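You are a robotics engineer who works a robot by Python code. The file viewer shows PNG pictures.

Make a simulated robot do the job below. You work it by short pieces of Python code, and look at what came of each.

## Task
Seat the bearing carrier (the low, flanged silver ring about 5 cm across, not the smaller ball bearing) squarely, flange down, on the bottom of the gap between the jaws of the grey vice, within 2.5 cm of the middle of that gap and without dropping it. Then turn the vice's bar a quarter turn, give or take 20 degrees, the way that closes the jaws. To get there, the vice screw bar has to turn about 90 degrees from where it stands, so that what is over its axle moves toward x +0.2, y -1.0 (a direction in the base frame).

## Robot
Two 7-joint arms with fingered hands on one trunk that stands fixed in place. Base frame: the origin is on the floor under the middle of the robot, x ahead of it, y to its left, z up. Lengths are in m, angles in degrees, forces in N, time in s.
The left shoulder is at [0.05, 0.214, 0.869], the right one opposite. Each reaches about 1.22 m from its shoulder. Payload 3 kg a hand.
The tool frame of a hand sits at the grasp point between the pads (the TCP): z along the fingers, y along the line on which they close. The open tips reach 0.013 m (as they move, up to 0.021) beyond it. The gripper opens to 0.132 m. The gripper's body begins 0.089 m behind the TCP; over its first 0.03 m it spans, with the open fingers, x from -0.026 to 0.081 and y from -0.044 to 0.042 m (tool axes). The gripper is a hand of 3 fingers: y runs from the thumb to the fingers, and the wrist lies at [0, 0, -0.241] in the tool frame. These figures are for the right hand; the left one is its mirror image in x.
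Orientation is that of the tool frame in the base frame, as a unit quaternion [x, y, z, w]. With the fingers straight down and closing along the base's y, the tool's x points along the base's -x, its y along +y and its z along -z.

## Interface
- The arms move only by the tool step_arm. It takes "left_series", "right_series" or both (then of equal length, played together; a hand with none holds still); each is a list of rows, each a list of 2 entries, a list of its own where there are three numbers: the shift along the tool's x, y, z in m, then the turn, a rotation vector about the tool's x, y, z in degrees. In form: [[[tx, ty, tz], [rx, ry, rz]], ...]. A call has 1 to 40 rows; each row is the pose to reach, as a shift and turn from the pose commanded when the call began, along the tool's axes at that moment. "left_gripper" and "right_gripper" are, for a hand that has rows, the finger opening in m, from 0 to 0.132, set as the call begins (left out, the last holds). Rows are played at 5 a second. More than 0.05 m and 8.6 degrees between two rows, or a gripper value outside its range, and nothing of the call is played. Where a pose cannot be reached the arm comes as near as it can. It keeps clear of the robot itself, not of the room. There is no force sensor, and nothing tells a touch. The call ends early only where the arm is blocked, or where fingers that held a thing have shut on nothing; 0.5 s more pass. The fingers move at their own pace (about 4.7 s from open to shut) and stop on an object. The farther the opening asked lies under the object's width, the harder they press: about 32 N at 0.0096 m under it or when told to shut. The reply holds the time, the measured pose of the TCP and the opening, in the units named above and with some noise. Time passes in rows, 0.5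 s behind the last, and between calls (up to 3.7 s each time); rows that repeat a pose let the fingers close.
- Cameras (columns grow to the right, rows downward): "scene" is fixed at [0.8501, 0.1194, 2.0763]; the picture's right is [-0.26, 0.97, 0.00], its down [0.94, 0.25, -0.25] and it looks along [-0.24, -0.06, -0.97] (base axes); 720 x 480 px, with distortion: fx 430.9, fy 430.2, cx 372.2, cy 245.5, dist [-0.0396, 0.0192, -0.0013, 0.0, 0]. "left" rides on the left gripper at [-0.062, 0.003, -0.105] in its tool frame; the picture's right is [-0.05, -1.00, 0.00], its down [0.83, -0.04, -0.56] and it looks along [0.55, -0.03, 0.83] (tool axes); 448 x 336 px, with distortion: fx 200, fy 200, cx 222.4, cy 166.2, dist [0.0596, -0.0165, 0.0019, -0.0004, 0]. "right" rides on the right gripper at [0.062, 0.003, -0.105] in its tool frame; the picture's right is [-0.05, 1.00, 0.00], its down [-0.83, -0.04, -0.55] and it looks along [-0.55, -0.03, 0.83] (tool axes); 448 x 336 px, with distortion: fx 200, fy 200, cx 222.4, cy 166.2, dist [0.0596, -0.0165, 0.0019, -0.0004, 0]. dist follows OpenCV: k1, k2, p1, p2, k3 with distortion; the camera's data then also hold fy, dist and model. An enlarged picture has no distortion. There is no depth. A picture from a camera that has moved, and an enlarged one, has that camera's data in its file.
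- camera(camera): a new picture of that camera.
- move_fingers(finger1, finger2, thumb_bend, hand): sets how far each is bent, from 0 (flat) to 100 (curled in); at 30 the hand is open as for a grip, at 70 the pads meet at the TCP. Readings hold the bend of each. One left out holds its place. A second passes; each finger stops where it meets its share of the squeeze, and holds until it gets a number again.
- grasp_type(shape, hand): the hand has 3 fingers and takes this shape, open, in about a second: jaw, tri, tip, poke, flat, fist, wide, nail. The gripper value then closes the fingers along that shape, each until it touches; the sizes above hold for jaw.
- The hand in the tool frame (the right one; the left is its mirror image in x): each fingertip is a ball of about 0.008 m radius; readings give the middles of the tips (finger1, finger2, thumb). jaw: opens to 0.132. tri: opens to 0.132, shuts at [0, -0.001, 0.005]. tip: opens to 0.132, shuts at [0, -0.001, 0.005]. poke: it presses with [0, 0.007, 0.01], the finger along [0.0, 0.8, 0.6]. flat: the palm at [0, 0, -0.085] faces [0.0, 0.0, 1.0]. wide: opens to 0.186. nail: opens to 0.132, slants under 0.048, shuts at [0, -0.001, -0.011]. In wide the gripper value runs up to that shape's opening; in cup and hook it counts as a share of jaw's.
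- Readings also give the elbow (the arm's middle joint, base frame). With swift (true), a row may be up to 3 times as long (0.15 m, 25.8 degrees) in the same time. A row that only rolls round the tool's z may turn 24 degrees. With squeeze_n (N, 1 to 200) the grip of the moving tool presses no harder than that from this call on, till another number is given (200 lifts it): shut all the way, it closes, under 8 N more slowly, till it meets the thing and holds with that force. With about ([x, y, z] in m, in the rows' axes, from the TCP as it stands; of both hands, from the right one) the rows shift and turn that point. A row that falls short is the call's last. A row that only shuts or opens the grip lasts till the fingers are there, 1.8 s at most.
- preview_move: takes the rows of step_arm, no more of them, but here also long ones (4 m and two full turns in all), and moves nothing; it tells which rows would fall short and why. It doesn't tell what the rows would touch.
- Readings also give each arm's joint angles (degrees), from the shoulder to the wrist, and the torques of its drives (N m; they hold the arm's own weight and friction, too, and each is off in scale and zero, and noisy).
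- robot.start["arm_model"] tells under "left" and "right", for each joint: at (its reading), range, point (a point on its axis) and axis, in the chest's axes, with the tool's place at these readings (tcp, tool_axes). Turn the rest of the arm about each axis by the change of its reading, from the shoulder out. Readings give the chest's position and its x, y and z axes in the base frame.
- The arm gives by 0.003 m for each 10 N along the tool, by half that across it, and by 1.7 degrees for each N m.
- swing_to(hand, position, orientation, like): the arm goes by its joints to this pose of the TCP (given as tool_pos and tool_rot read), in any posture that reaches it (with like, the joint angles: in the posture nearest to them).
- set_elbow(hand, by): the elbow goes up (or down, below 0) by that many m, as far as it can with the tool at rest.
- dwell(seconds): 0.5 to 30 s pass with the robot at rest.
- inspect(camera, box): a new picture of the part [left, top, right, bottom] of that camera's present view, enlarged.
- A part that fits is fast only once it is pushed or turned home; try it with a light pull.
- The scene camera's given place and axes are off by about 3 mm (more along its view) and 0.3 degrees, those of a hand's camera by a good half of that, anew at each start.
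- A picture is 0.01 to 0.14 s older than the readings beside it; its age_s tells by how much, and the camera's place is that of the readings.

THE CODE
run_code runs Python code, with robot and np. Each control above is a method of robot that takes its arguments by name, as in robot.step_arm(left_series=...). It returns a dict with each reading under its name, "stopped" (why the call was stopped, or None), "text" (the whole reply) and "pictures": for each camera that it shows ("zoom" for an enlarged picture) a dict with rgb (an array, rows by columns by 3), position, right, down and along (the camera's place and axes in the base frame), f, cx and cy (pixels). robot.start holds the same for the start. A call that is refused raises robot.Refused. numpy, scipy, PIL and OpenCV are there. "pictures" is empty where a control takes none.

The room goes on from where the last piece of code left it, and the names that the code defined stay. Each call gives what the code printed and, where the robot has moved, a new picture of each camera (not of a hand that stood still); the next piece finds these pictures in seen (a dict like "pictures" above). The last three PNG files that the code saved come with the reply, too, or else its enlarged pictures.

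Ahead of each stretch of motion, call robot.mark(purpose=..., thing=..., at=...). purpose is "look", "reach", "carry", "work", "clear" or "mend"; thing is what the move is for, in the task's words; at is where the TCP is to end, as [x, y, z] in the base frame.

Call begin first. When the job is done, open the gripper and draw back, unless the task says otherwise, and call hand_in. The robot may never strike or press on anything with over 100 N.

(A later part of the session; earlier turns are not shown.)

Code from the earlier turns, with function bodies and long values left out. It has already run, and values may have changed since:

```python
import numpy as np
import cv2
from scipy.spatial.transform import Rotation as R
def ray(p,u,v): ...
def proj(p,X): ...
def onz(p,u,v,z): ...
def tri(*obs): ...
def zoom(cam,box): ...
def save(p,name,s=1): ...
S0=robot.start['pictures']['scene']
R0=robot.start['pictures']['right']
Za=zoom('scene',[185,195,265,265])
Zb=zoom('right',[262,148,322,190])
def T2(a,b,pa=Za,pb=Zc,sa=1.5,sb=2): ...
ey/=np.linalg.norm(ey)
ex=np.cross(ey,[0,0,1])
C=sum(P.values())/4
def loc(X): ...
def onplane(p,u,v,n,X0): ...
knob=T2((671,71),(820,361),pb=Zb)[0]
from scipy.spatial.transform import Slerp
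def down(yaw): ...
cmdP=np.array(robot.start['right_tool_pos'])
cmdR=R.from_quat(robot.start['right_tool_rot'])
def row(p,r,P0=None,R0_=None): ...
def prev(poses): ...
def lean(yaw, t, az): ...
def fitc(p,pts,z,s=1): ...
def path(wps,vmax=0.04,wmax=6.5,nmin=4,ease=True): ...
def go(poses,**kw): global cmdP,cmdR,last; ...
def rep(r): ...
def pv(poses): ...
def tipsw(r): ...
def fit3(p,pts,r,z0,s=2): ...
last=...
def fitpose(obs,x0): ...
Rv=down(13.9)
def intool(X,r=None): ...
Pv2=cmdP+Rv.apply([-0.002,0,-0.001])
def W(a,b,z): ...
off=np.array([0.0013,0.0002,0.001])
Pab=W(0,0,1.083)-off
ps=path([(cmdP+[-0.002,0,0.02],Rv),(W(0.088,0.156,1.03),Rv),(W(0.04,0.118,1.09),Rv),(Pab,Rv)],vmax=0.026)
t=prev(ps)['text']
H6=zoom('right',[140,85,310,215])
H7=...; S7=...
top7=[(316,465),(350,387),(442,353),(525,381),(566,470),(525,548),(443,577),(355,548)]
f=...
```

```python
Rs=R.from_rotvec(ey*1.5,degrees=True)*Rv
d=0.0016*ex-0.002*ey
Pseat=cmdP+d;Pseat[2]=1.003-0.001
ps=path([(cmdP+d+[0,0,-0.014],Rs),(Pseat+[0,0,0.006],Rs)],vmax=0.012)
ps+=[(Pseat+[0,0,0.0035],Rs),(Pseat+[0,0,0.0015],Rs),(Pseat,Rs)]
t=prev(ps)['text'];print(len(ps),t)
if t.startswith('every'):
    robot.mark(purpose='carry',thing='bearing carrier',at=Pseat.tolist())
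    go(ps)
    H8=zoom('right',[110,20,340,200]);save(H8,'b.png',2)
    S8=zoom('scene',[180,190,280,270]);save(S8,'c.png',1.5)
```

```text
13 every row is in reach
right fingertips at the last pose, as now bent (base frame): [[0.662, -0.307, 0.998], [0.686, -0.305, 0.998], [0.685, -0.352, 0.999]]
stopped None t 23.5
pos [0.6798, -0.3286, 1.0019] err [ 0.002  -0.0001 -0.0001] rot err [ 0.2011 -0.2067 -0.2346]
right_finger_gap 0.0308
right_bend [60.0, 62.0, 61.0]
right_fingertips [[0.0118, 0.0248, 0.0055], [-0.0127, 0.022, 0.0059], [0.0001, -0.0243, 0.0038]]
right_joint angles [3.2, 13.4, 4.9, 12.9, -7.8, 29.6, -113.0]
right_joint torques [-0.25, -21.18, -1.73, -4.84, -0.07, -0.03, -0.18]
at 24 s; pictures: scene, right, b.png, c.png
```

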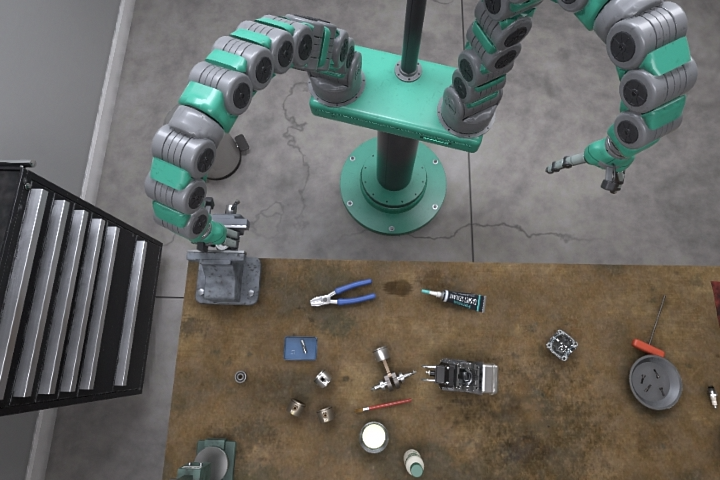

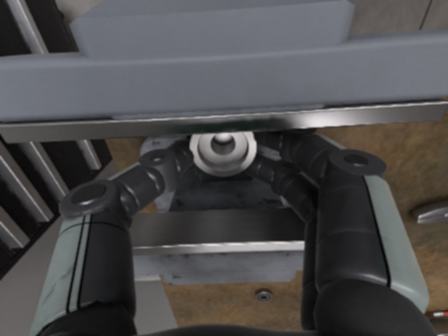

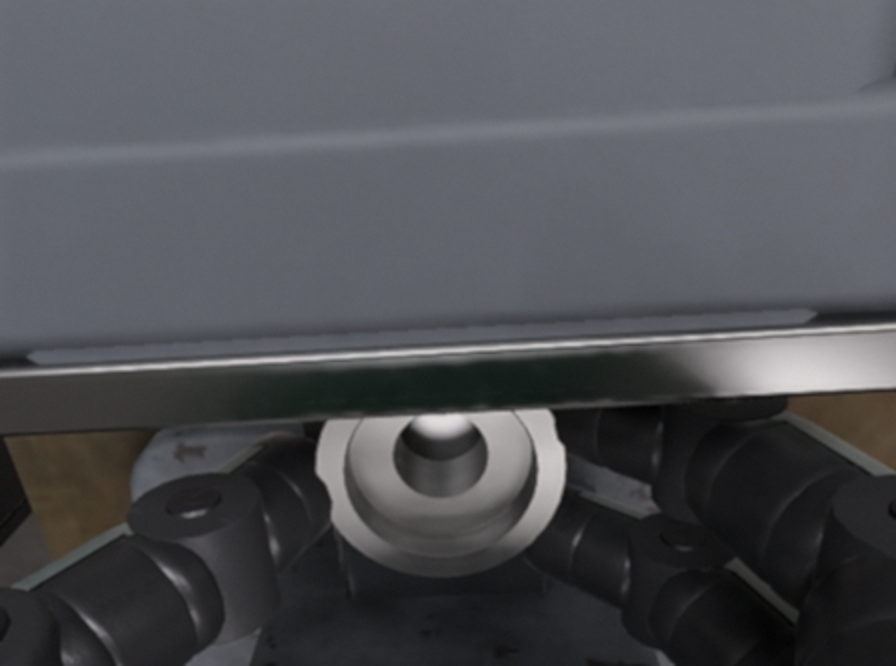

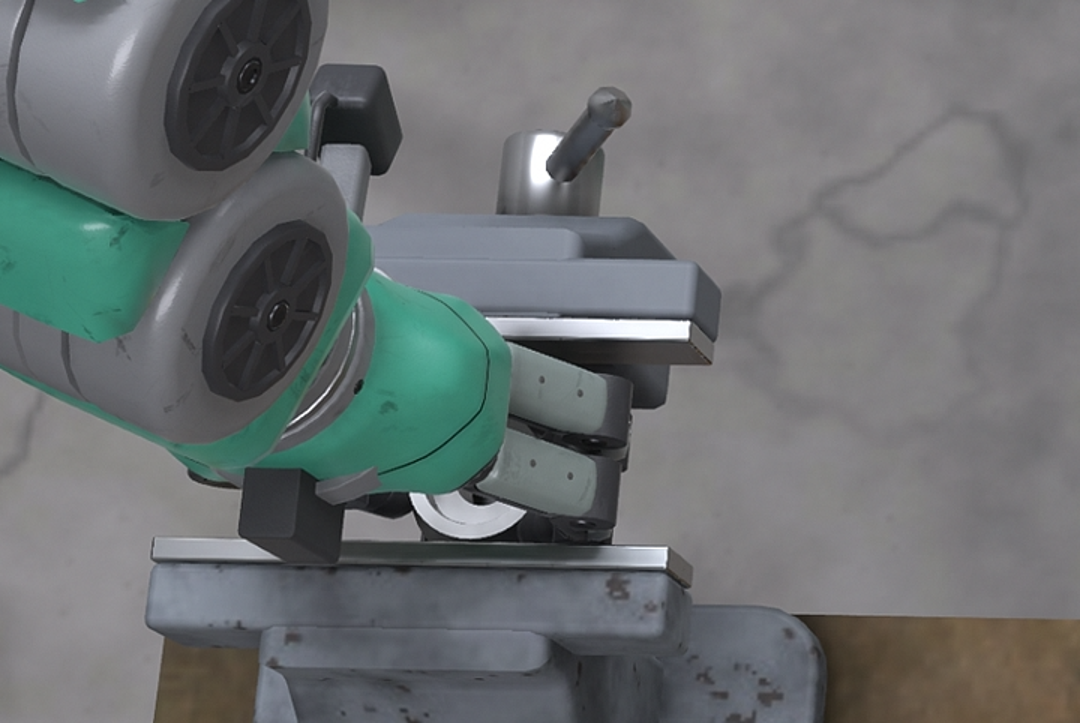

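```python
H9=zoom('right',[175,140,275,205])
im=(np.clip(H9['rgb']/255.*2.5,0,1)**0.8*255).astype(np.uint8);save(im,'a.png',2)
for z in (0.972,0.975,0.978,0.981,0.984):
    print(z,[loc(onz(H8,u/2,v/2,z))[:2] for u,v in [(349,598),(548,590)]],[loc(onz(Za,u/1.5,v/1.5,z))[:2] for u,v in [(476,384),(642,387)]])
a=cv2.cvtColor(H7['rgb'],cv2.COLOR_RGB2GRAY).astype(float);b=cv2.cvtColor(H8['rgb'],cv2.COLOR_RGB2GRAY).astype(float)
print(a[283:294,215:228].mean(1).round(),b[283:294,215:228].mean(1).round())
```

```text
0.972 [array([ 0.0463, -0.0261]), array([0.0463, 0.019 ])] [array([-0.0372, -0.0253]), array([-0.0372,  0.0181])]
0.975 [array([ 0.044 , -0.0255]), array([0.0441, 0.0186])] [array([-0.0364, -0.0241]), array([-0.0364,  0.0191])]
0.978 [array([ 0.0418, -0.025 ]), array([0.0418, 0.0181])] [array([-0.0355, -0.023 ]), array([-0.0356,  0.0201])]
0.981 [array([ 0.0395, -0.0244]), array([0.0396, 0.0177])] [array([-0.0347, -0.0219]), array([-0.0347,  0.0211])]
0.984 [array([ 0.0373, -0.0239]), array([0.0374, 0.0173])] [array([-0.0338, -0.0207]), array([-0.0339,  0.0221])]
[242. 242. 241. 243. 235. 178. 125. 116. 117. 116. 115.] [51. 51. 50. 51. 51. 41. 28. 25. 25. 24. 24.]
at 24 s; pictures: a.png
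```

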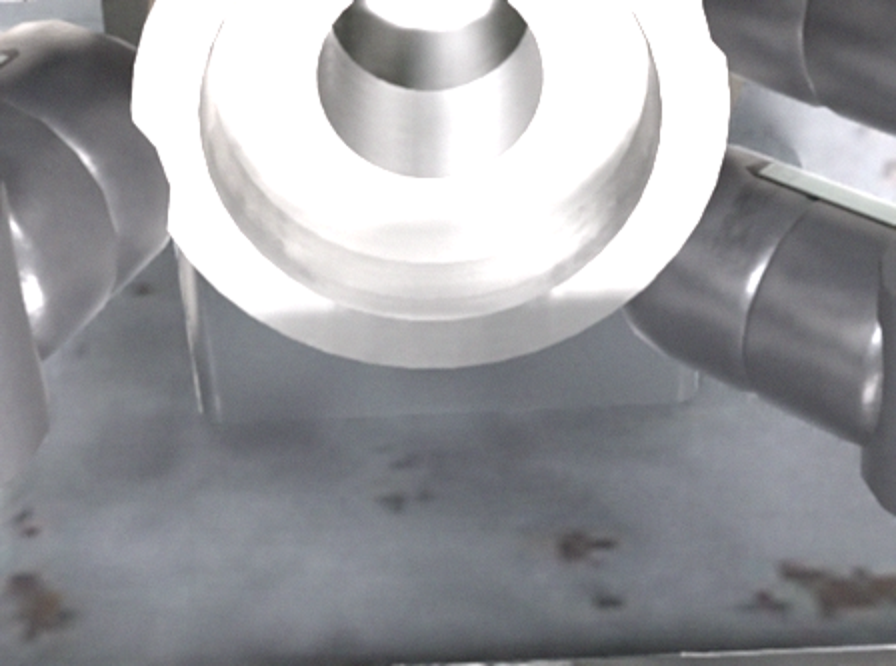

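```python
for z in (0.972,0.975,0.978,0.981,0.984):
    a=[loc(onz(H9,u/2,v/2,z)) for u,v in [(197,412),(700,400)]];b=[loc(onz(H7,u/2,v/2,z)) for u,v in [(341,252),(507,241)]]
    print(z,a[1][1]-a[0][1],(a[1][1]+a[0][1])/2,a[0][0],'|',b[1][1]-b[0][1],(b[1][1]+b[0][1])/2)
print(loc(np.array(last['right_tool_pos'])+R.from_quat(last['right_tool_rot']).apply([0.0022,0.0009,0.0225])))
save(zoom('scene',[212,222,242,242]),'a.png',1.5)
```

```text
0.972 0.047610829990623715 -0.0035687043193446694 0.04535453062220517 | 0.045279098852231116 -0.00260680111055471
0.975 0.04656901751818118 -0.0035042286911433577 0.04313713231820074 | 0.044645529372022666 -0.002523345158024711
0.978 0.045527205045738595 -0.00343975306294202 0.04091973401419631 | 0.044011959891814195 -0.0024398892054946983
0.981 0.04448539257329606 -0.003375277434740708 0.038702335710191875 | 0.04337839041160575 -0.0023564332529646993
0.984 0.04344358010085353 -0.0033108018065393964 0.03648493740618743 | 0.04274482093139728 -0.0022729773004346865
[-0.0004 -0.0015  0.9795]
at 24 s; pictures: a.png
```

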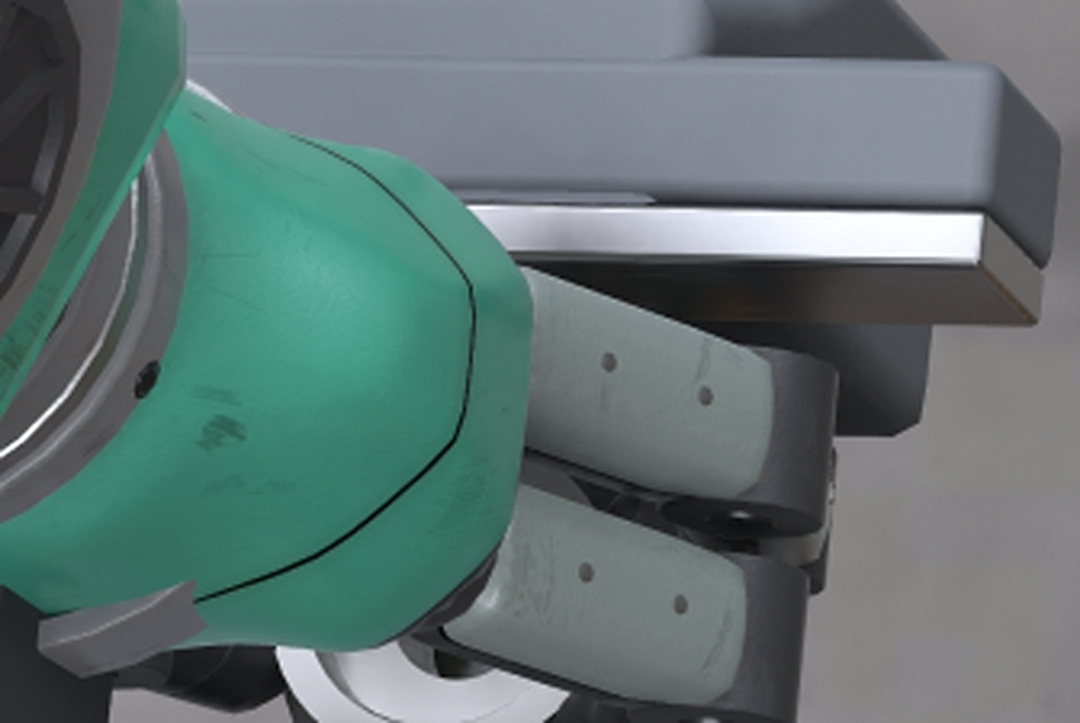

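```python
P2=cmdP+[0,0,-0.002]
robot.mark(purpose='carry',thing='bearing carrier',at=P2.tolist())
go([(P2,Rs)])
H10=zoom('right',[110,20,340,200])
b=cv2.cvtColor(H10['rgb'],cv2.COLOR_RGB2GRAY).astype(float);print(b[283:294,215:228].mean(1).round())
save(H10,'a.png',2)
```

```text
stopped None t 24.0
pos [0.6798, -0.3287, 1.0015] err [ 0.002  -0.0002  0.0015] rot err [ 0.2011 -0.2067 -0.2346]
right_finger_gap 0.0313
right_bend [60.0, 62.0, 61.0]
right_fingertips [[0.0118, 0.0248, 0.0055], [-0.0127, 0.022, 0.0059], [0.0001, -0.0243, 0.0038]]
right_joint angles [3.2, 13.4, 4.9, 12.9, -7.8, 29.6, -113.0]
right_joint torques [-0.31, -16.9, -1.37, -2.41, -0.08, 0.08, -0.17]
[62. 61. 59. 60. 62. 57. 40. 31. 31. 31. 30.]
at 24 s; pictures: scene, a.png
```

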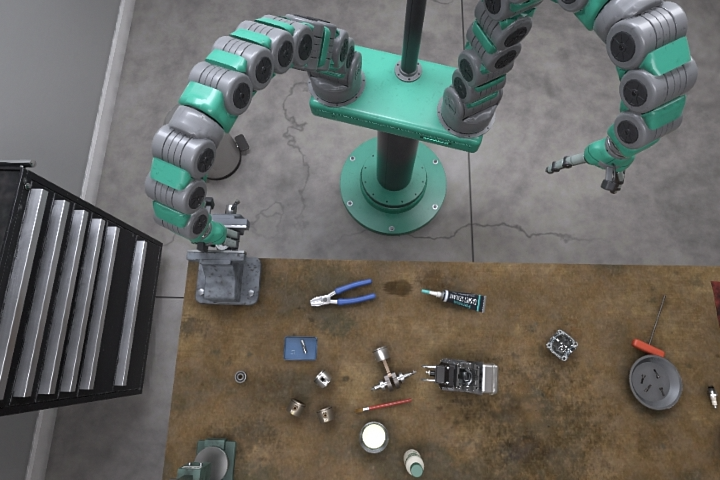

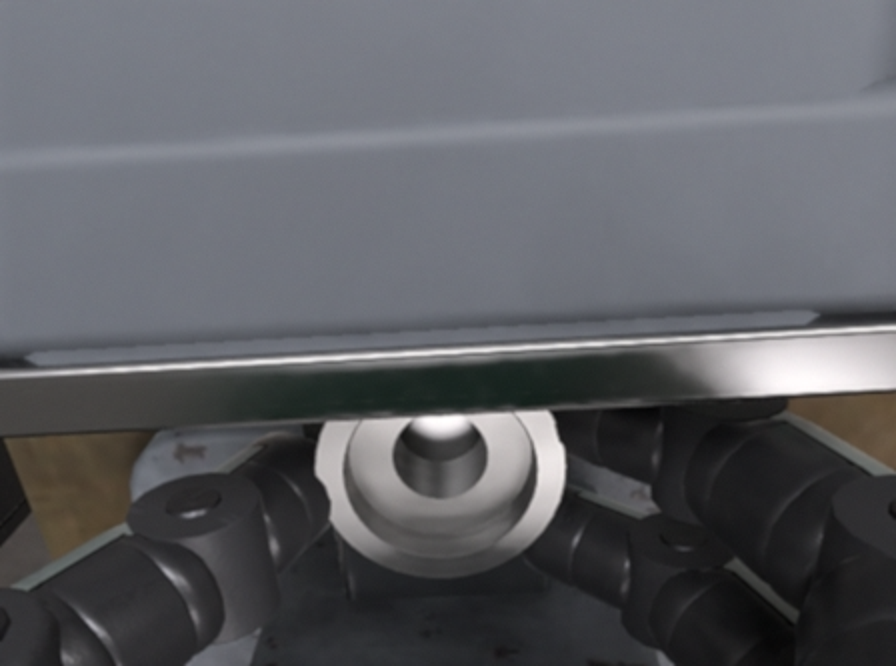

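```python
AX=W(-0.1026,-0.0016,0.967);th0=30.4
def barpose(th,p,r=0.05,back=0.0):
    Q=R.from_rotvec(ex*-th,degrees=True)
    q=Q*lean(13.75,90-p,13.75)
    return (AX+Q.apply([0,0,r])-q.apply([0,0,0.005+back])-off,q)
for p in (0,15,25,35,45,60):
    ps=[(W(0,0,1.085),Rs),barpose(th0,p,back=0.06),barpose(th0,p)]+[barpose(t,p) for t in np.linspace(th0,th0-95,8)[1:]]+[barpose(th0-95,p,back=0.07)]
    print(p,end=' ');pv(ps)
```

```text
0 11 right hand would fall short: row 2, 3, 4, 5, 6, 7, 8, 9, 10, 11 (row 2: joint 4 at its end (1 is at the shoulder); short by 0.072 m and 37.0 degrees; no clear posture reaches the last pose from here; it does with the tool turned by [-2.0, 6.0, 14.0] degrees about the base axes)
15 11 right hand would fall short: row 2, 3, 4, 5, 6, 7 (row 2: joint 4 at its end (1 is at the shoulder); short by 0.058 m and 26.0 degrees; another posture of the arm reaches the last pose)
25 11 right hand would fall short: row 2, 3, 4, 5, 6 (row 2: joint 4 at its end (1 is at the shoulder); short by 0.046 m and 19.0 degrees; another posture of the arm reaches the last pose)
35 11 right hand would fall short: row 2, 3, 4, 5 (row 2: joint 4 at its end (1 is at the shoulder); short by 0.032 m and 12.0 degrees; another posture of the arm reaches the last pose)
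45 11 right hand would fall short: row 2, 3, 4 (row 2: joint 4 at its end (1 is at the shoulder); short by 0.016 m and 5.0 degrees; another posture of the arm reaches the last pose)
60 11 every row is in reach
at 24 s; pictures: scene
```

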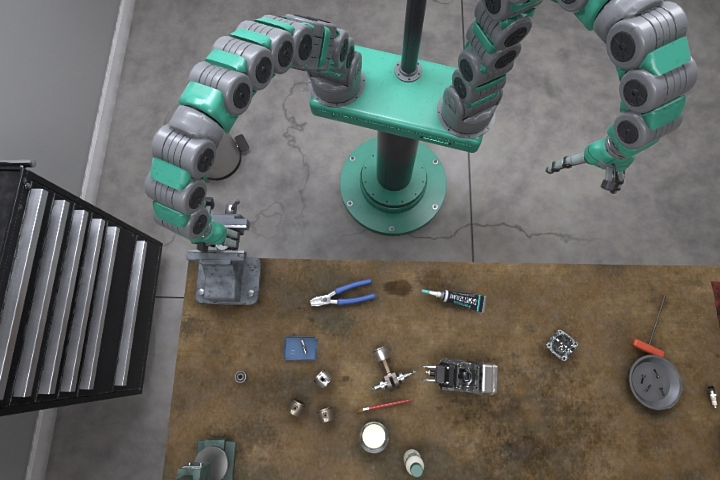

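```python
print('cab floor',onz(S0,161,243,0),onz(S0,143,393,0),onz(R0,164,135,0),onz(R0,231,193,0))
print('cab top',[onz(S0,24,167,z) for z in (0.7,0.8,0.9,1.0)])
print('bar dia',np.linalg.norm(onplane(Za,620/1.5,103/1.5,ex,knob)-onplane(Za,620/1.5,103/1.5,ex,knob)), 41/1.5/Za['f']*((knob-Za['position'])@Za['along']),50/1.5/Za['f']*((knob-Za['position'])@Za['along']))
def barpose(th,p,psi,r=0.052,back=0.0,up=0.0):
    Q=R.from_rotvec(ex*-th,degrees=True)
    q=Q*lean(13.75+psi,90-p,13.75+psi)
    return (AX+Q.apply([0,0,r+up])-q.apply([0,0,0.005+back])-off,q)
for p,psi in ((50,0),(45,10),(42,15),(40,15),(40,20),(35,25),(30,30)):
    ps=[(W(0,0,1.085),Rs),barpose(th0,p,psi,back=0.015,up=0.045),barpose(th0,p,psi)]+[barpose(t,p,psi) for t in np.linspace(th0,th0-95,8)[1:]]+[barpose(th0-95,p,psi,back=0.06)]
    print(p,psi,end=' ');pv(ps)
```

```text
cab floor [ 0.5965 -1.0458  0.    ] [ 1.2923 -0.8616  0.    ] [ 0.6539 -1.031   0.    ] [ 1.3772 -0.8469  0.    ]
cab top [array([ 0.5492, -1.2302,  0.7   ]), array([ 0.5711, -1.1322,  0.8   ]), array([ 0.5929, -1.0341,  0.9   ]), array([ 0.6148, -0.9361,  1.    ])]
bar dia 0.0 0.010285612216239462 0.012543429531999346
50 0 11 every row is in reach
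45 10 11 every row is in reach
42 15 11 every row is in reach
40 15 11 every row is in reach
40 20 11 every row is in reach
35 25 11 every row is in reach
30 30 11 right hand would fall short: row 5, 6, 7, 8, 9, 10, 11 (row 5: joint 3, 7 at its end (1 is at the shoulder); short by 0.004 m and 4.0 degrees; another posture of the arm reaches the last pose)
at 24 s; pictures: scene
```

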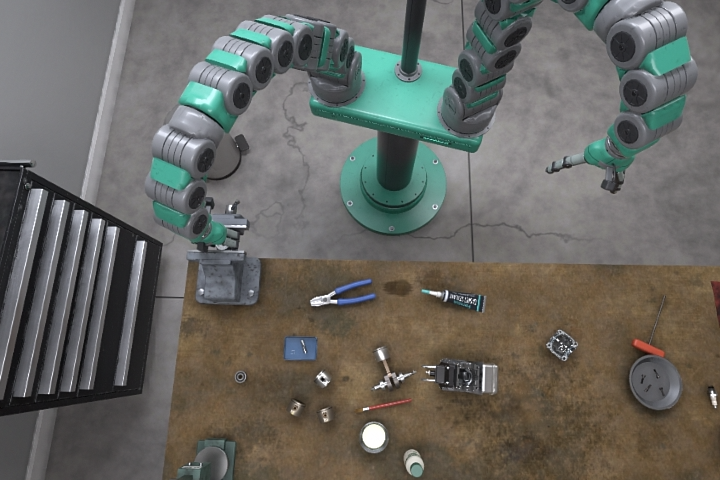

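```python
Pup=cmdP.copy();Pup[2]=1.074
ps=[(cmdP,Rs)]+path([(Pup,Rs)],vmax=0.02)
robot.mark(purpose='clear',thing='bearing carrier',at=Pup.tolist())
go(ps,right_gripper=0.054)
H11=zoom('right',[150,60,290,170]);save(H11,'a.png',2)
S11=zoom('scene',[180,190,280,270]);save(S11,'b.png',1.5)
```

```text
stopped None t 27.0
pos [0.6806, -0.3269, 1.0746] err [0.0028 0.0016 0.0006] rot err [ 0.2303 -0.4339 -0.1205]
right_finger_gap 0.053
right_bend [54.0, 54.0, 54.0]
right_fingertips [[0.0126, 0.034, 0.0057], [-0.0115, 0.0349, 0.0046], [0.0, -0.0364, 0.004]]
right_joint angles [2.7, 13.6, 4.5, 9.2, -7.3, 34.3, -113.8]
right_joint torques [-0.3, -19.74, -1.83, -4.38, -0.03, -0.1, -0.13]
at 27 s; pictures: scene, right, a.png, b.png
```

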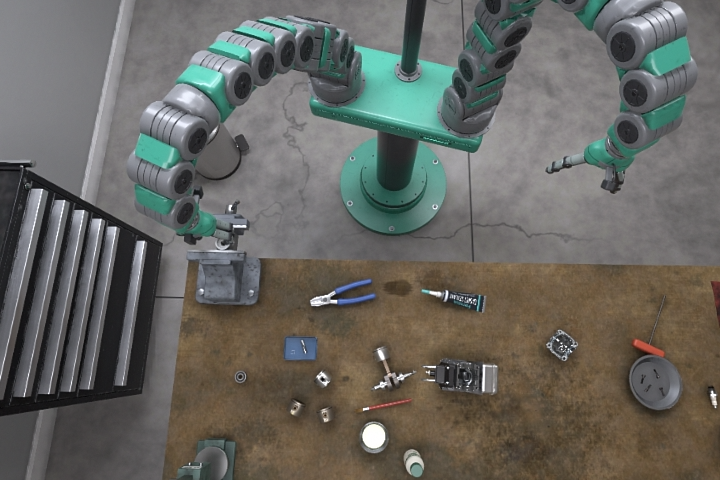

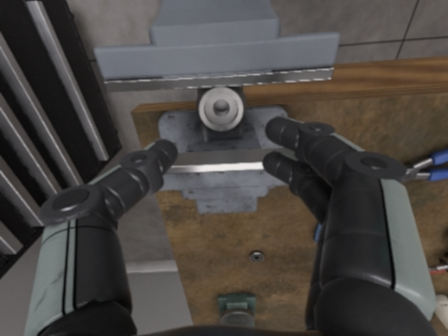

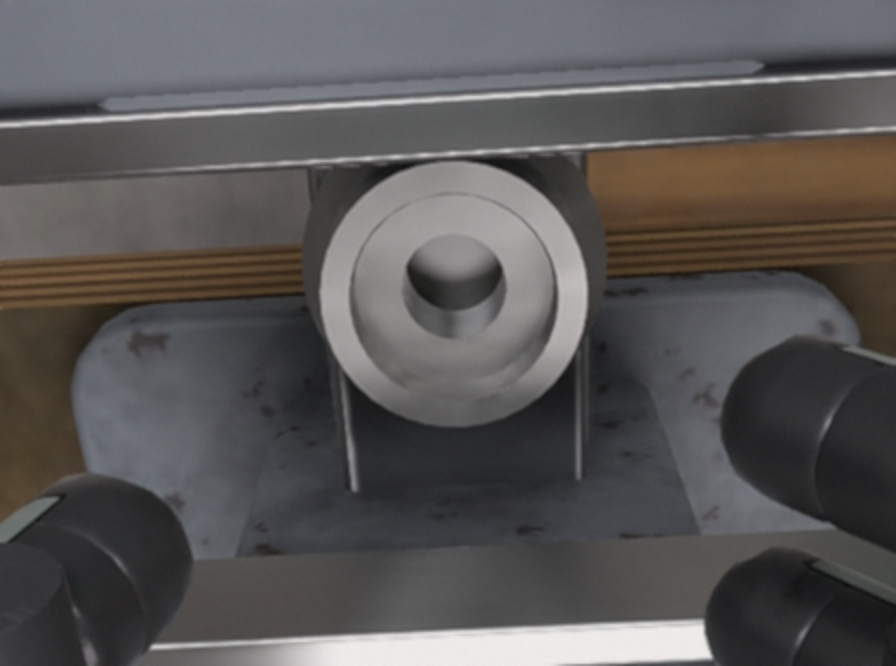

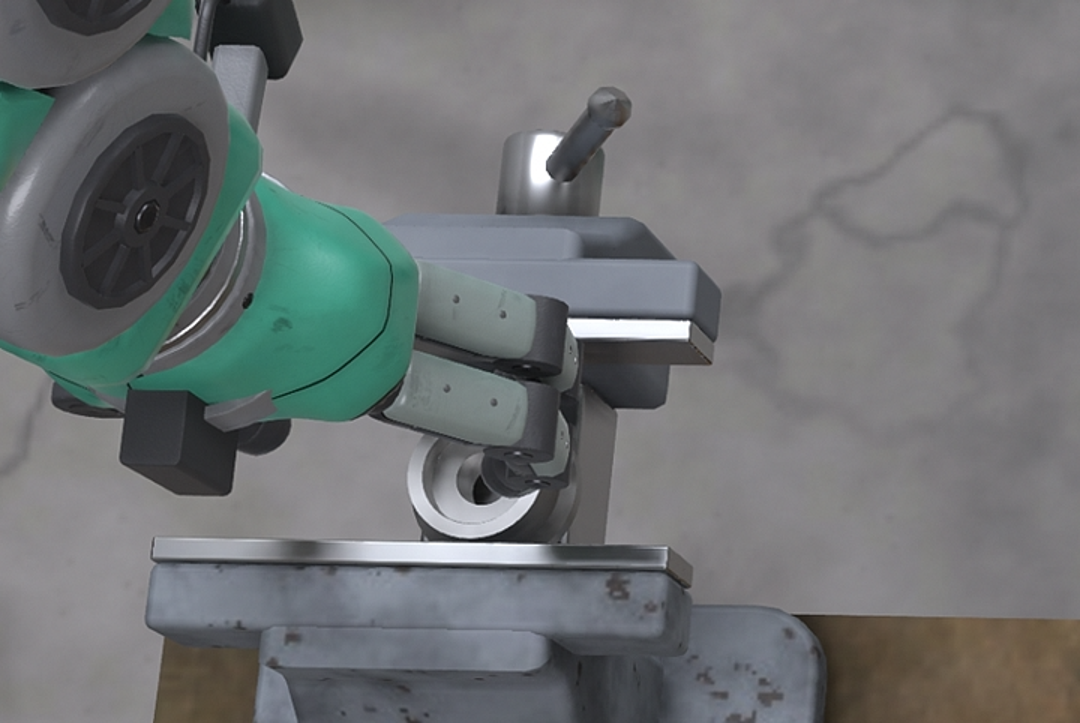

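```python
top11=[(320,293),(358,198),(452,160),(548,198),(588,293),(550,388),(457,428),(360,388)]
print(loc(fit3(H11,top11,0.0196,1.0)))
off=np.array([0.0018,0.0003,0.0005])
pp,psi=40,15
def handpts(g):
    h=g/2+0.008
    return np.array([[.012,h,.005],[-.012,h,.005],[0,-h,.005],[.012,h+.01,-.015],[-.012,h+.01,-.015],[0,-h-.01,-.015],[.012,.035+h*.5,-.045],[-.012,.035+h*.5,-.045],[0,-.035-h*.5,-.045],[.07,0,-.1]])
def boxd(p,lo,hi): return np.linalg.norm(np.maximum(np.maximum(np.array(lo)-p,p-np.array(hi)),0))
def clear(ps,g):
    out=[]
    for p,q in ps:
        L=[loc(x) for x in p+off+q.apply(handpts(g))]
        out.append(min(min(boxd(x,[-.054,-.072,1.015],[.054,.072,1.046]),boxd(x,[-.078,-.04,.93],[-.03,.04,1.046])) for x in L)-0.011)
    return np.array(out)
pre=barpose(th0,pp,psi,back=0.018,up=0.03)
mid=Slerp([0,1],R.concatenate([cmdR,pre[1]]))
ps=path([(W(-0.04,0.008,1.095),mid(0.33)),(W(-0.10,0.03,1.083),mid(0.78)),pre],vmax=0.025,wmax=6.5)
rest=[barpose(t,pp,psi) for t in np.linspace(th0,th0-95,14)]
print(clear(ps,0.054),clear(rest[:1],0.044),clear(rest,0.008))
t=prev(ps+rest)['text'];print(len(ps),t)
if t.startswith('every') and clear(ps,0.054).min()>0.008:
    robot.mark(purpose='reach',thing="vice's bar",at=rest[0][0].tolist())
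    go(ps,right_gripper=0.04)
    H12=zoom('right',[130,30,320,200]);save(H12,'a.png',2)
    S12=zoom('scene',[195,175,275,255]);save(S12,'b.png',1.5)
```

```text
[-0.0005 -0.0022  1.0047]
[0.0153 0.0198 0.0246 0.0265 0.024  0.02   0.0196 0.0256 0.0311 0.0291
 0.0255 0.0245] [0.0058] [0.0093 0.0093 0.0093 0.0093 0.0093 0.0093 0.0093 0.0093 0.0093 0.0093
 0.0093 0.0093 0.0101 0.0121]
12 every row is in reach
right fingertips at the last pose, as now bent (base frame): [[0.568, -0.381, 1.014], [0.586, -0.392, 1.026], [0.601, -0.412, 0.958]]
stopped None t 29.9
pos [0.5517, -0.3138, 1.0528] err [ 0.003  -0.0005  0.0005] rot err [ 0.165   0.1094 -0.059 ]
right_finger_gap 0.0398
right_bend [58.0, 58.0, 58.0]
right_fingertips [[0.0122, 0.028, 0.005], [-0.0116, 0.0276, 0.005], [-0.0004, -0.0295, 0.0036]]
right_joint angles [22.6, -2.8, 11.2, 36.2, -22.9, -0.2, -137.5]
right_joint torques [-1.12, -10.07, -0.37, -4.24, 0.09, -0.03, -0.14]
at 30 s; pictures: scene, right, a.png, b.png
```

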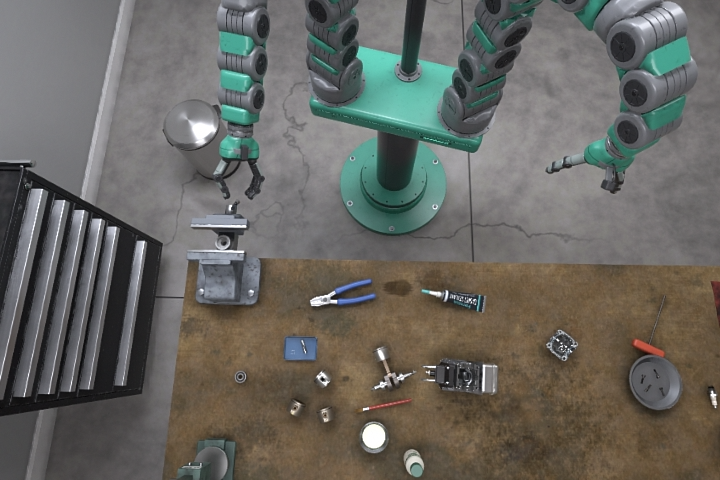

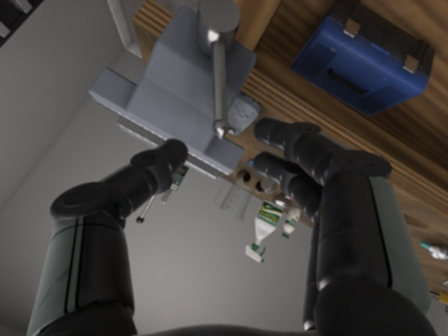

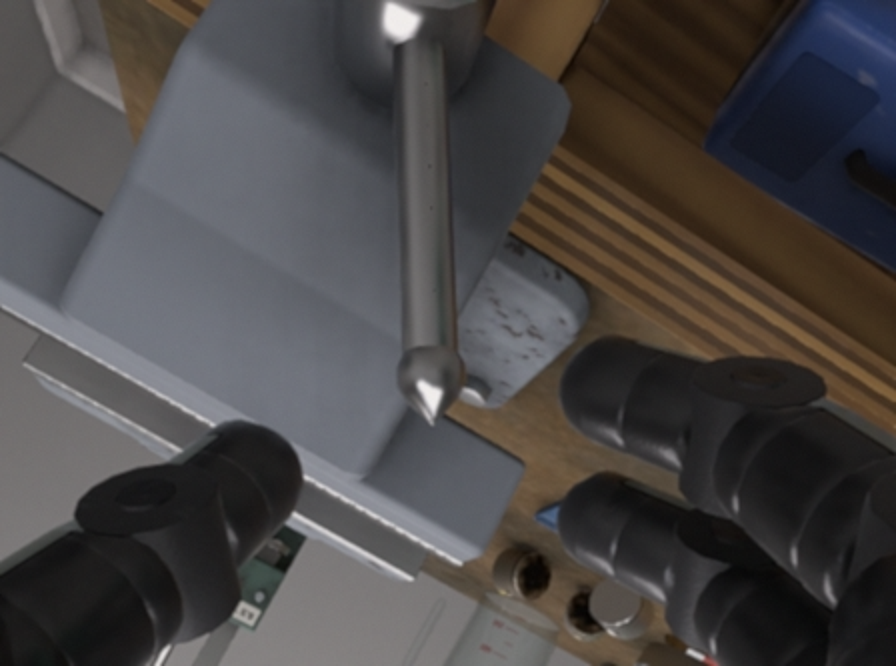

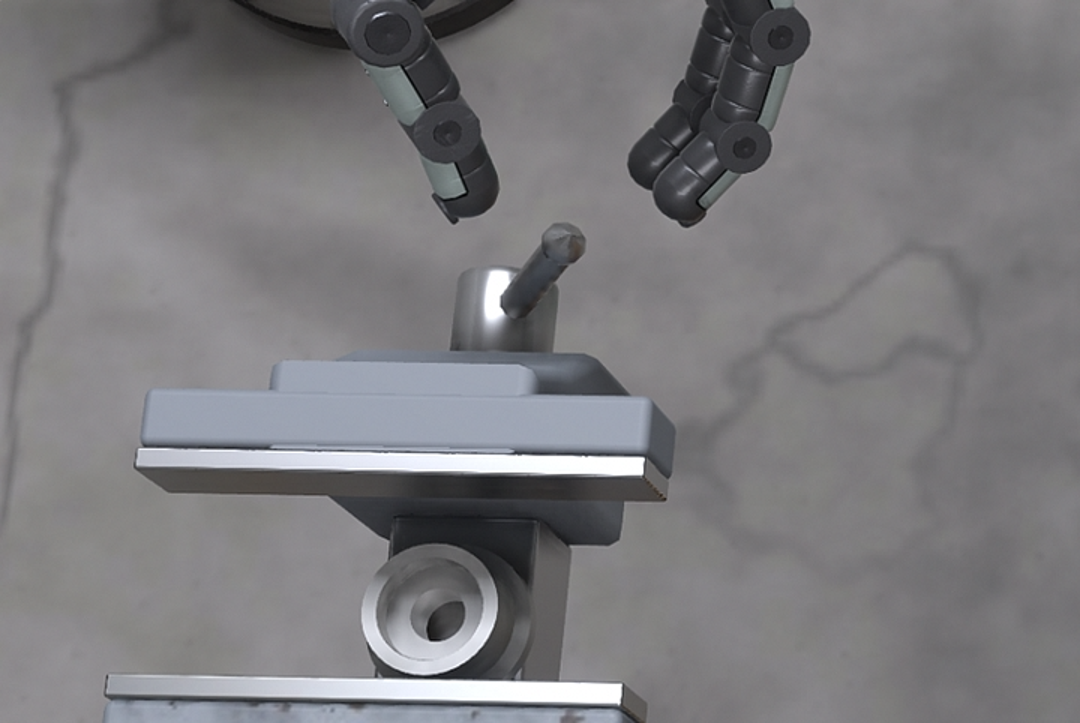

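```python
X,e=tri((S12,563/1.5,245/1.5),(H12,431/2,378/2));print(loc(X),e,intool(X))
X,e=tri((Zb,820/2,361/2),(S12,563/1.5,245/1.5),(H12,431/2,378/2));print(loc(X),e)
X2,e=tri((S12,516/1.5,303/1.5),(H12,419/2,52/2));print(loc(X2),e)
a=loc(onplane(H12,431/2,378/2,ex,X));b=loc(onplane(H12,419/2,60/2,ex,X));print(a,b,np.degrees(np.arctan2((a-b)[1],(a-b)[2])))
print(proj(S12,tipsw(last))*1.5)
bd=R.from_rotvec(ex*-th0,degrees=True).apply([0,0,1])
print(proj(H12,[AX+bd*r for r in (0.015,0.05,0.075)])*2)
```

```text
[-0.1023  0.0361  1.0316] [0.0010586273474047108, 0.001058627347404657] [0.0054 0.0008 0.027 ]
[-0.1021  0.0358  1.0317] [0.0006255624276242928, 0.0013606209834181849, 0.0007782449250349292]
[-0.1029  0.0054  0.9784] [0.0012874025628594184, 0.0012874025628594717]
[-0.1021  0.0351  1.0318] [-0.1021  0.0048  0.9796] 30.079244565601186
[[648.9123 159.8838]
 [673.2296 191.8203]
 [457.6584 182.4697]]
[[424.3348  62.9344]
 [432.3906 244.5027]
 [438.4179 380.3486]]
at 30 s; pictures: none, as the robot has not moved
```

```python
AX=W(-0.1022,-0.0022,0.967);th0=30.2
off=np.array([0.0023,0.0,0.0005])
gp=barpose(th0,pp,psi)
ps=path([gp],vmax=0.02)
t=prev(ps+[barpose(t,pp,psi) for t in np.linspace(th0,th0-95,14)])['text'];print(len(ps),t)
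if t.startswith('every'):
    robot.mark(purpose='reach',thing="vice's bar",at=gp[0].tolist())
    go(ps,right_gripper=0.026)
    go([gp],right_gripper=0.0,squeeze_n=16)
    H13=zoom('right',[130,30,320,200]);save(H13,'a.png',2)
    S13=zoom('scene',[195,175,275,255]);save(S13,'b.png',1.5)
```

```text
6 every row is in reach
right fingertips at the last pose, as now bent (base frame): [[0.57, -0.384, 1.008], [0.588, -0.395, 1.019], [0.599, -0.409, 0.964]]
stopped None t 31.6
pos [0.5679, -0.3271, 1.0156] err [0.0019 0.0009 0.0009] rot err [-0.089  -0.0728 -0.0884]
right_finger_gap 0.0263
right_bend [62.0, 62.0, 62.0]
right_fingertips [[0.0116, 0.0212, 0.0048], [-0.0119, 0.0213, 0.0044], [0.0008, -0.0219, 0.0044]]
right_joint angles [24.2, -0.7, 11.0, 36.5, -25.0, -2.5, -138.2]
right_joint torques [0.07, -10.96, -0.54, -4.29, 0.04, -0.6, -0.13]
stopped None t 33.4
pos [0.5682, -0.3271, 1.0153] err [0.0022 0.0009 0.0006] rot err [-0.1642  0.1217 -0.1193]
right_finger_gap 0.0024
right_bend [70.0, 70.0, 69.0]
right_fingertips [[0.0112, 0.009, 0.0055], [-0.0115, 0.0074, 0.0052], [0.0001, -0.0105, 0.0035]]
right_joint angles [24.1, -0.7, 10.9, 36.5, -24.9, -2.5, -138.1]
right_joint torques [-0.43, -12.64, -0.78, -5.52, 0.06, -1.3, -0.17]
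at 33 s; pictures: scene, right, a.png, b.png
```

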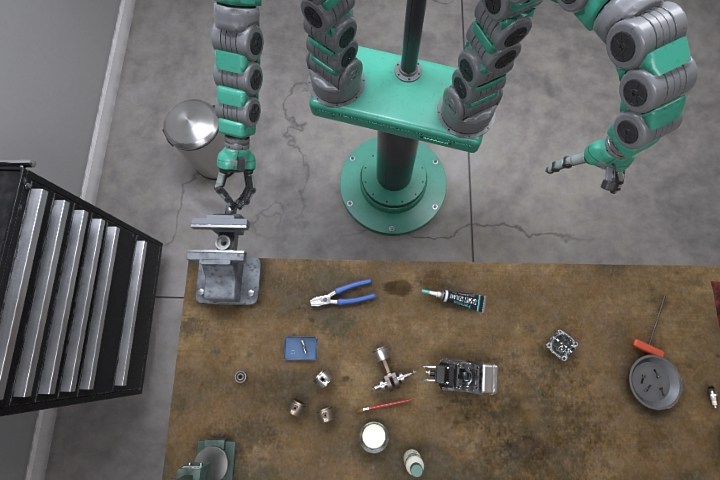

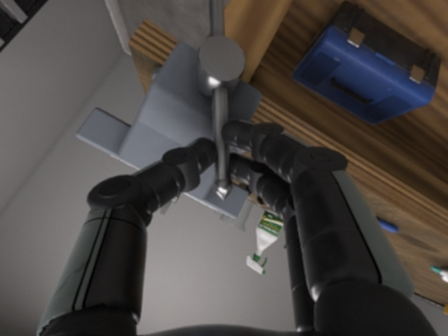

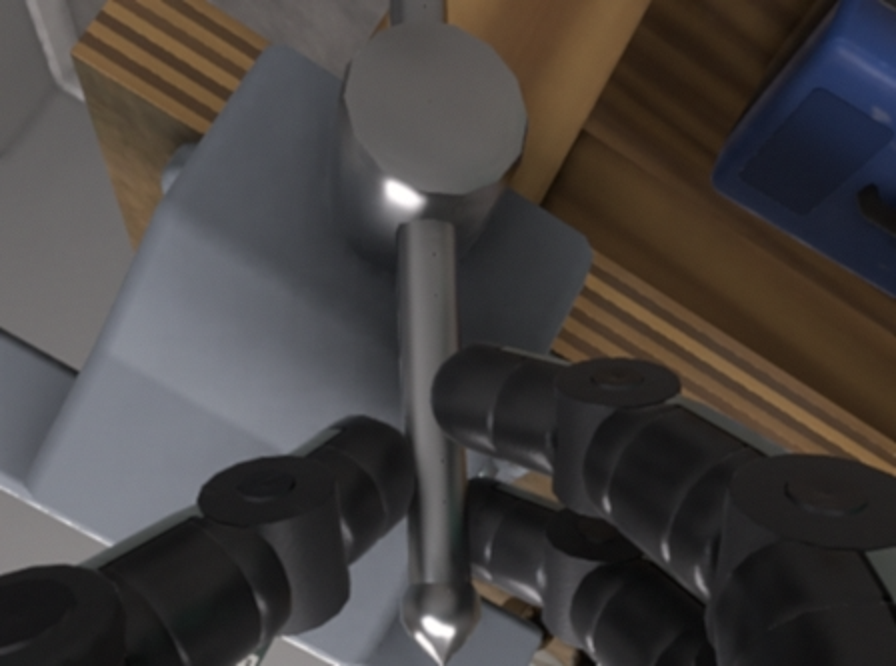

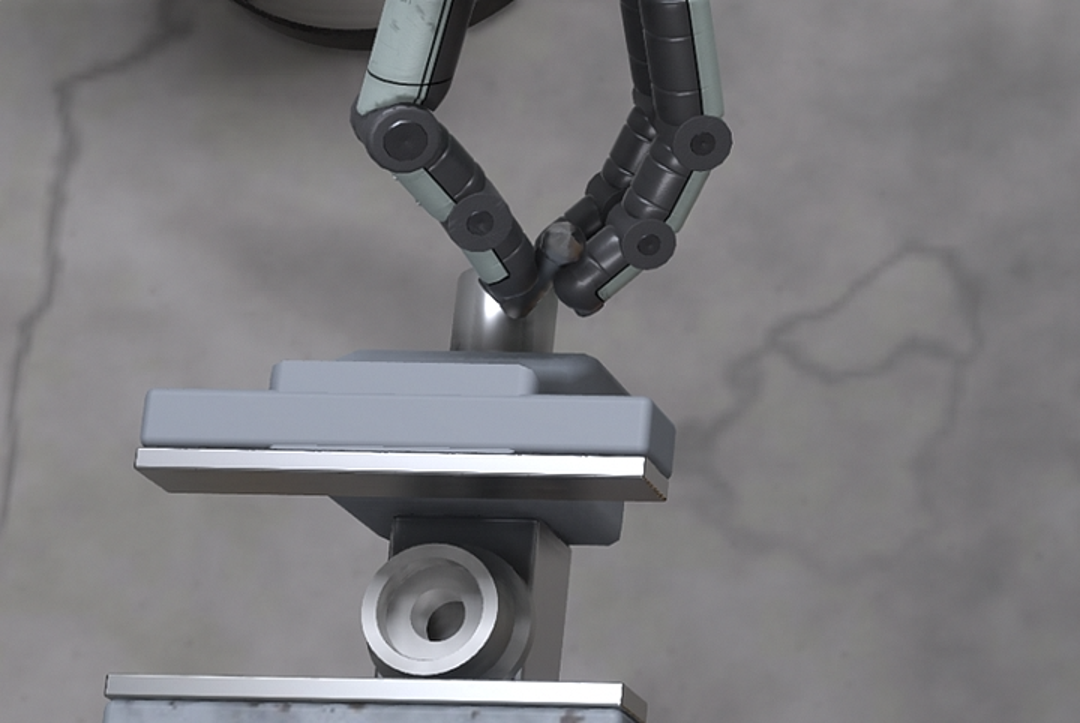

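```python
w=np.ones(20);w[[0,-1]]=0.3;w[[1,-2]]=0.6;w[[2,-3]]=0.85
angs=np.cumsum(w)/w.sum()*91
ps=[]
for a in angs:
    p,q=barpose(th0-a,pp,psi);ps.append((p+ex*0.0008*a/90,q))
t=prev(ps)['text'];print(len(ps),t)
if t.startswith('every'):
    robot.mark(purpose='work',thing="vice's bar",at=ps[-1][0].tolist())
    go(ps)
    H14=zoom('right',[130,30,320,200]);save(H14,'a.png',2)
    S14=zoom('scene',[180,180,280,270]);save(S14,'b.png',1.5)
```

```text
20 every row is in reach
right fingertips at the last pose, as now bent (base frame): [[0.577, -0.388, 0.994], [0.595, -0.399, 1.005], [0.593, -0.402, 0.984]]
stopped None t 37.9
pos [0.5875, -0.4002, 0.9936] err [0.0028 0.001  0.001 ] rot err [ 0.238  -0.0616  0.3389]
right_finger_gap 0.0021
right_bend [70.0, 70.0, 69.0]
right_fingertips [[0.0121, 0.008, 0.0048], [-0.013, 0.009, 0.0068], [0.0001, -0.0105, 0.0035]]
right_joint angles [27.5, 13.8, 29.5, 21.5, 29.3, 27.7, -160.5]
right_joint torques [2.54, -14.45, -3.72, -3.09, 0.5, 0.5, -0.15]
at 38 s; pictures: scene, right, a.png, b.png
```

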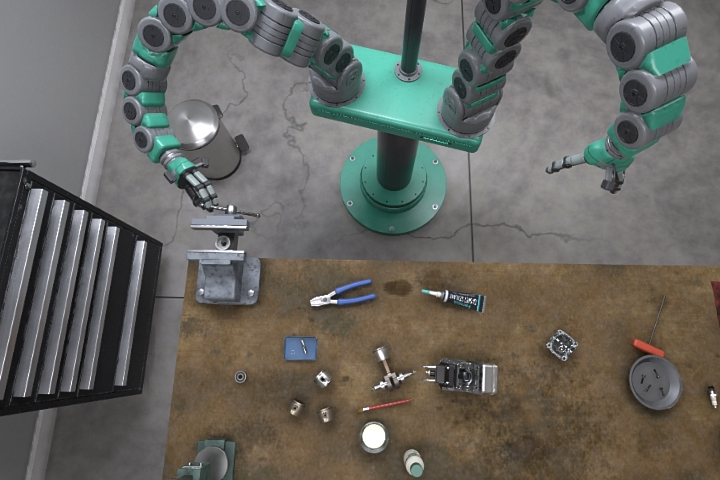

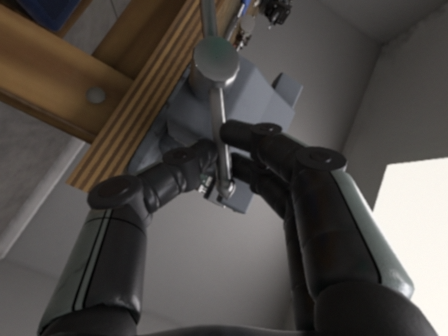

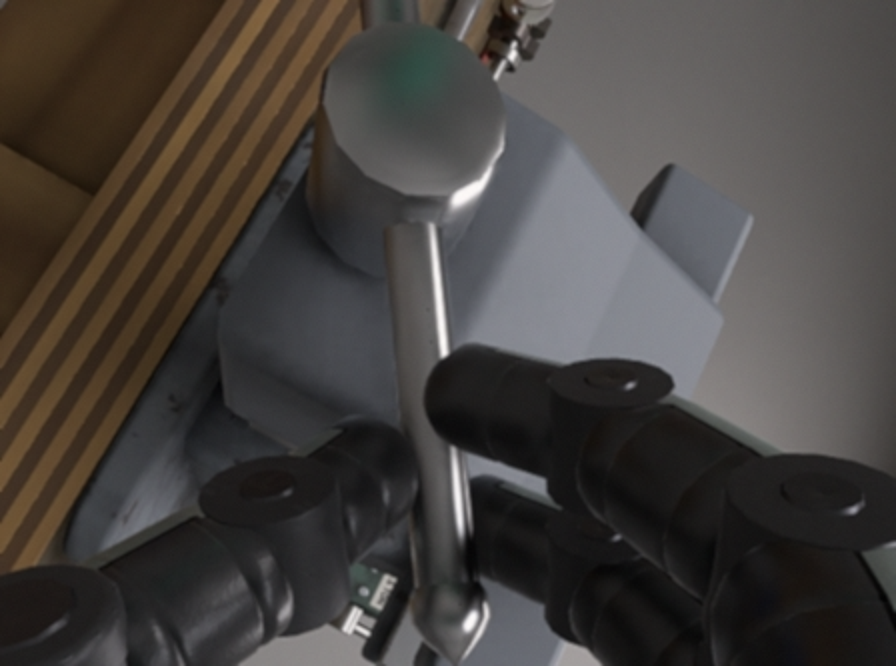

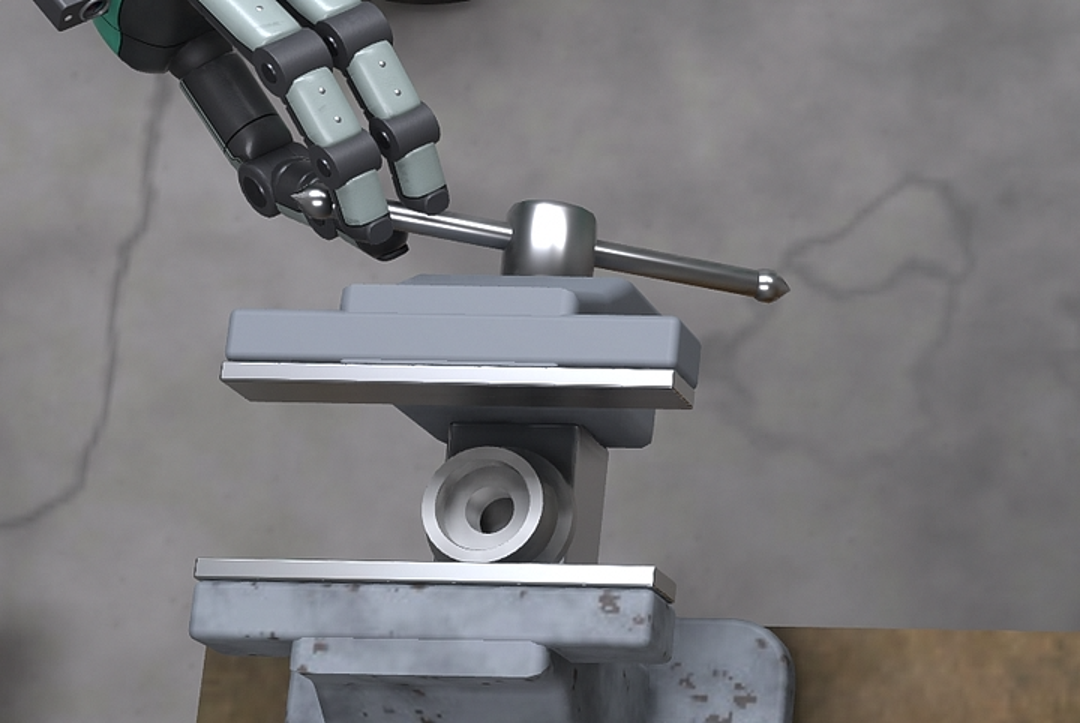

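```python
def ang(p,a,b,s):
    A=loc(onplane(p,a[0]/s,a[1]/s,ex,AX+ex*0.001));B=loc(onplane(p,b[0]/s,b[1]/s,ex,AX+ex*0.001));return np.degrees(np.arctan2((A-B)[1],(A-B)[2])),np.linalg.norm(A-B)
a0=ang(H13,(441,616),(426,228),2);a1=ang(H14,(450,617),(412,230),2);a2=ang(S14,(316,203),(768,286),1.5);print(a0,a1,a2)
if abs(a0[0]-a1[0]-90)<8:
    p1=cmdP-cmdR.apply([0,0,0.04])
    p2=cmdP-cmdR.apply([0,0,0.07])-ex*0.04+[0,0,0.07]
    q2=barpose(-35,pp,psi)[1]
    ps=[(cmdP,cmdR)]+path([(p1,cmdR),(p2,q2)],vmax=0.022)
    t=prev(ps)['text'];print(len(ps),t,clear(ps,0.034))
    if t.startswith('every'):
        robot.mark(purpose='clear',thing="vice's bar",at=p2.tolist())
        go(ps,right_gripper=0.034)
        S15=zoom('scene',[180,180,280,270]);save(S15,'b.png',1.5)
        save(zoom('scene',[170,260,400,480]),'c.png',1.5)
```

```text
(np.float64(30.228237207902183), np.float64(0.06331847872209777)) (np.float64(-57.693462112312815), np.float64(0.06205159525308039)) (np.float64(-58.44301281212461), np.float64(0.15148471478130826))
11 every row is in reach
right fingertips at the last pose, as now bent (base frame): [[0.5, -0.457, 1.066], [0.516, -0.46, 1.083], [0.515, -0.472, 1.065]] [0.0116 0.0168 0.028  0.0431 0.0577 0.0713 0.0838 0.0964 0.1068 0.1144
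 0.1184]
stopped None t 41.7
pos [0.5062, -0.4661, 1.0722] err [-0.0003  0.0016 -0.0002] rot err [-0.1665 -0.1108 -0.3309]
right_finger_gap 0.0342
right_bend [60.0, 60.0, 59.0]
right_fingertips [[0.0122, 0.0243, 0.0047], [-0.0115, 0.0251, 0.0048], [-0.0001, -0.0267, 0.0039]]
right_joint angles [37.7, 7.8, 26.5, 21.9, 15.2, 26.7, -162.6]
right_joint torques [-0.05, -15.75, -5.05, -0.86, 1.77, -0.29, -0.12]
at 42 s; pictures: scene, right, b.png, c.png
```

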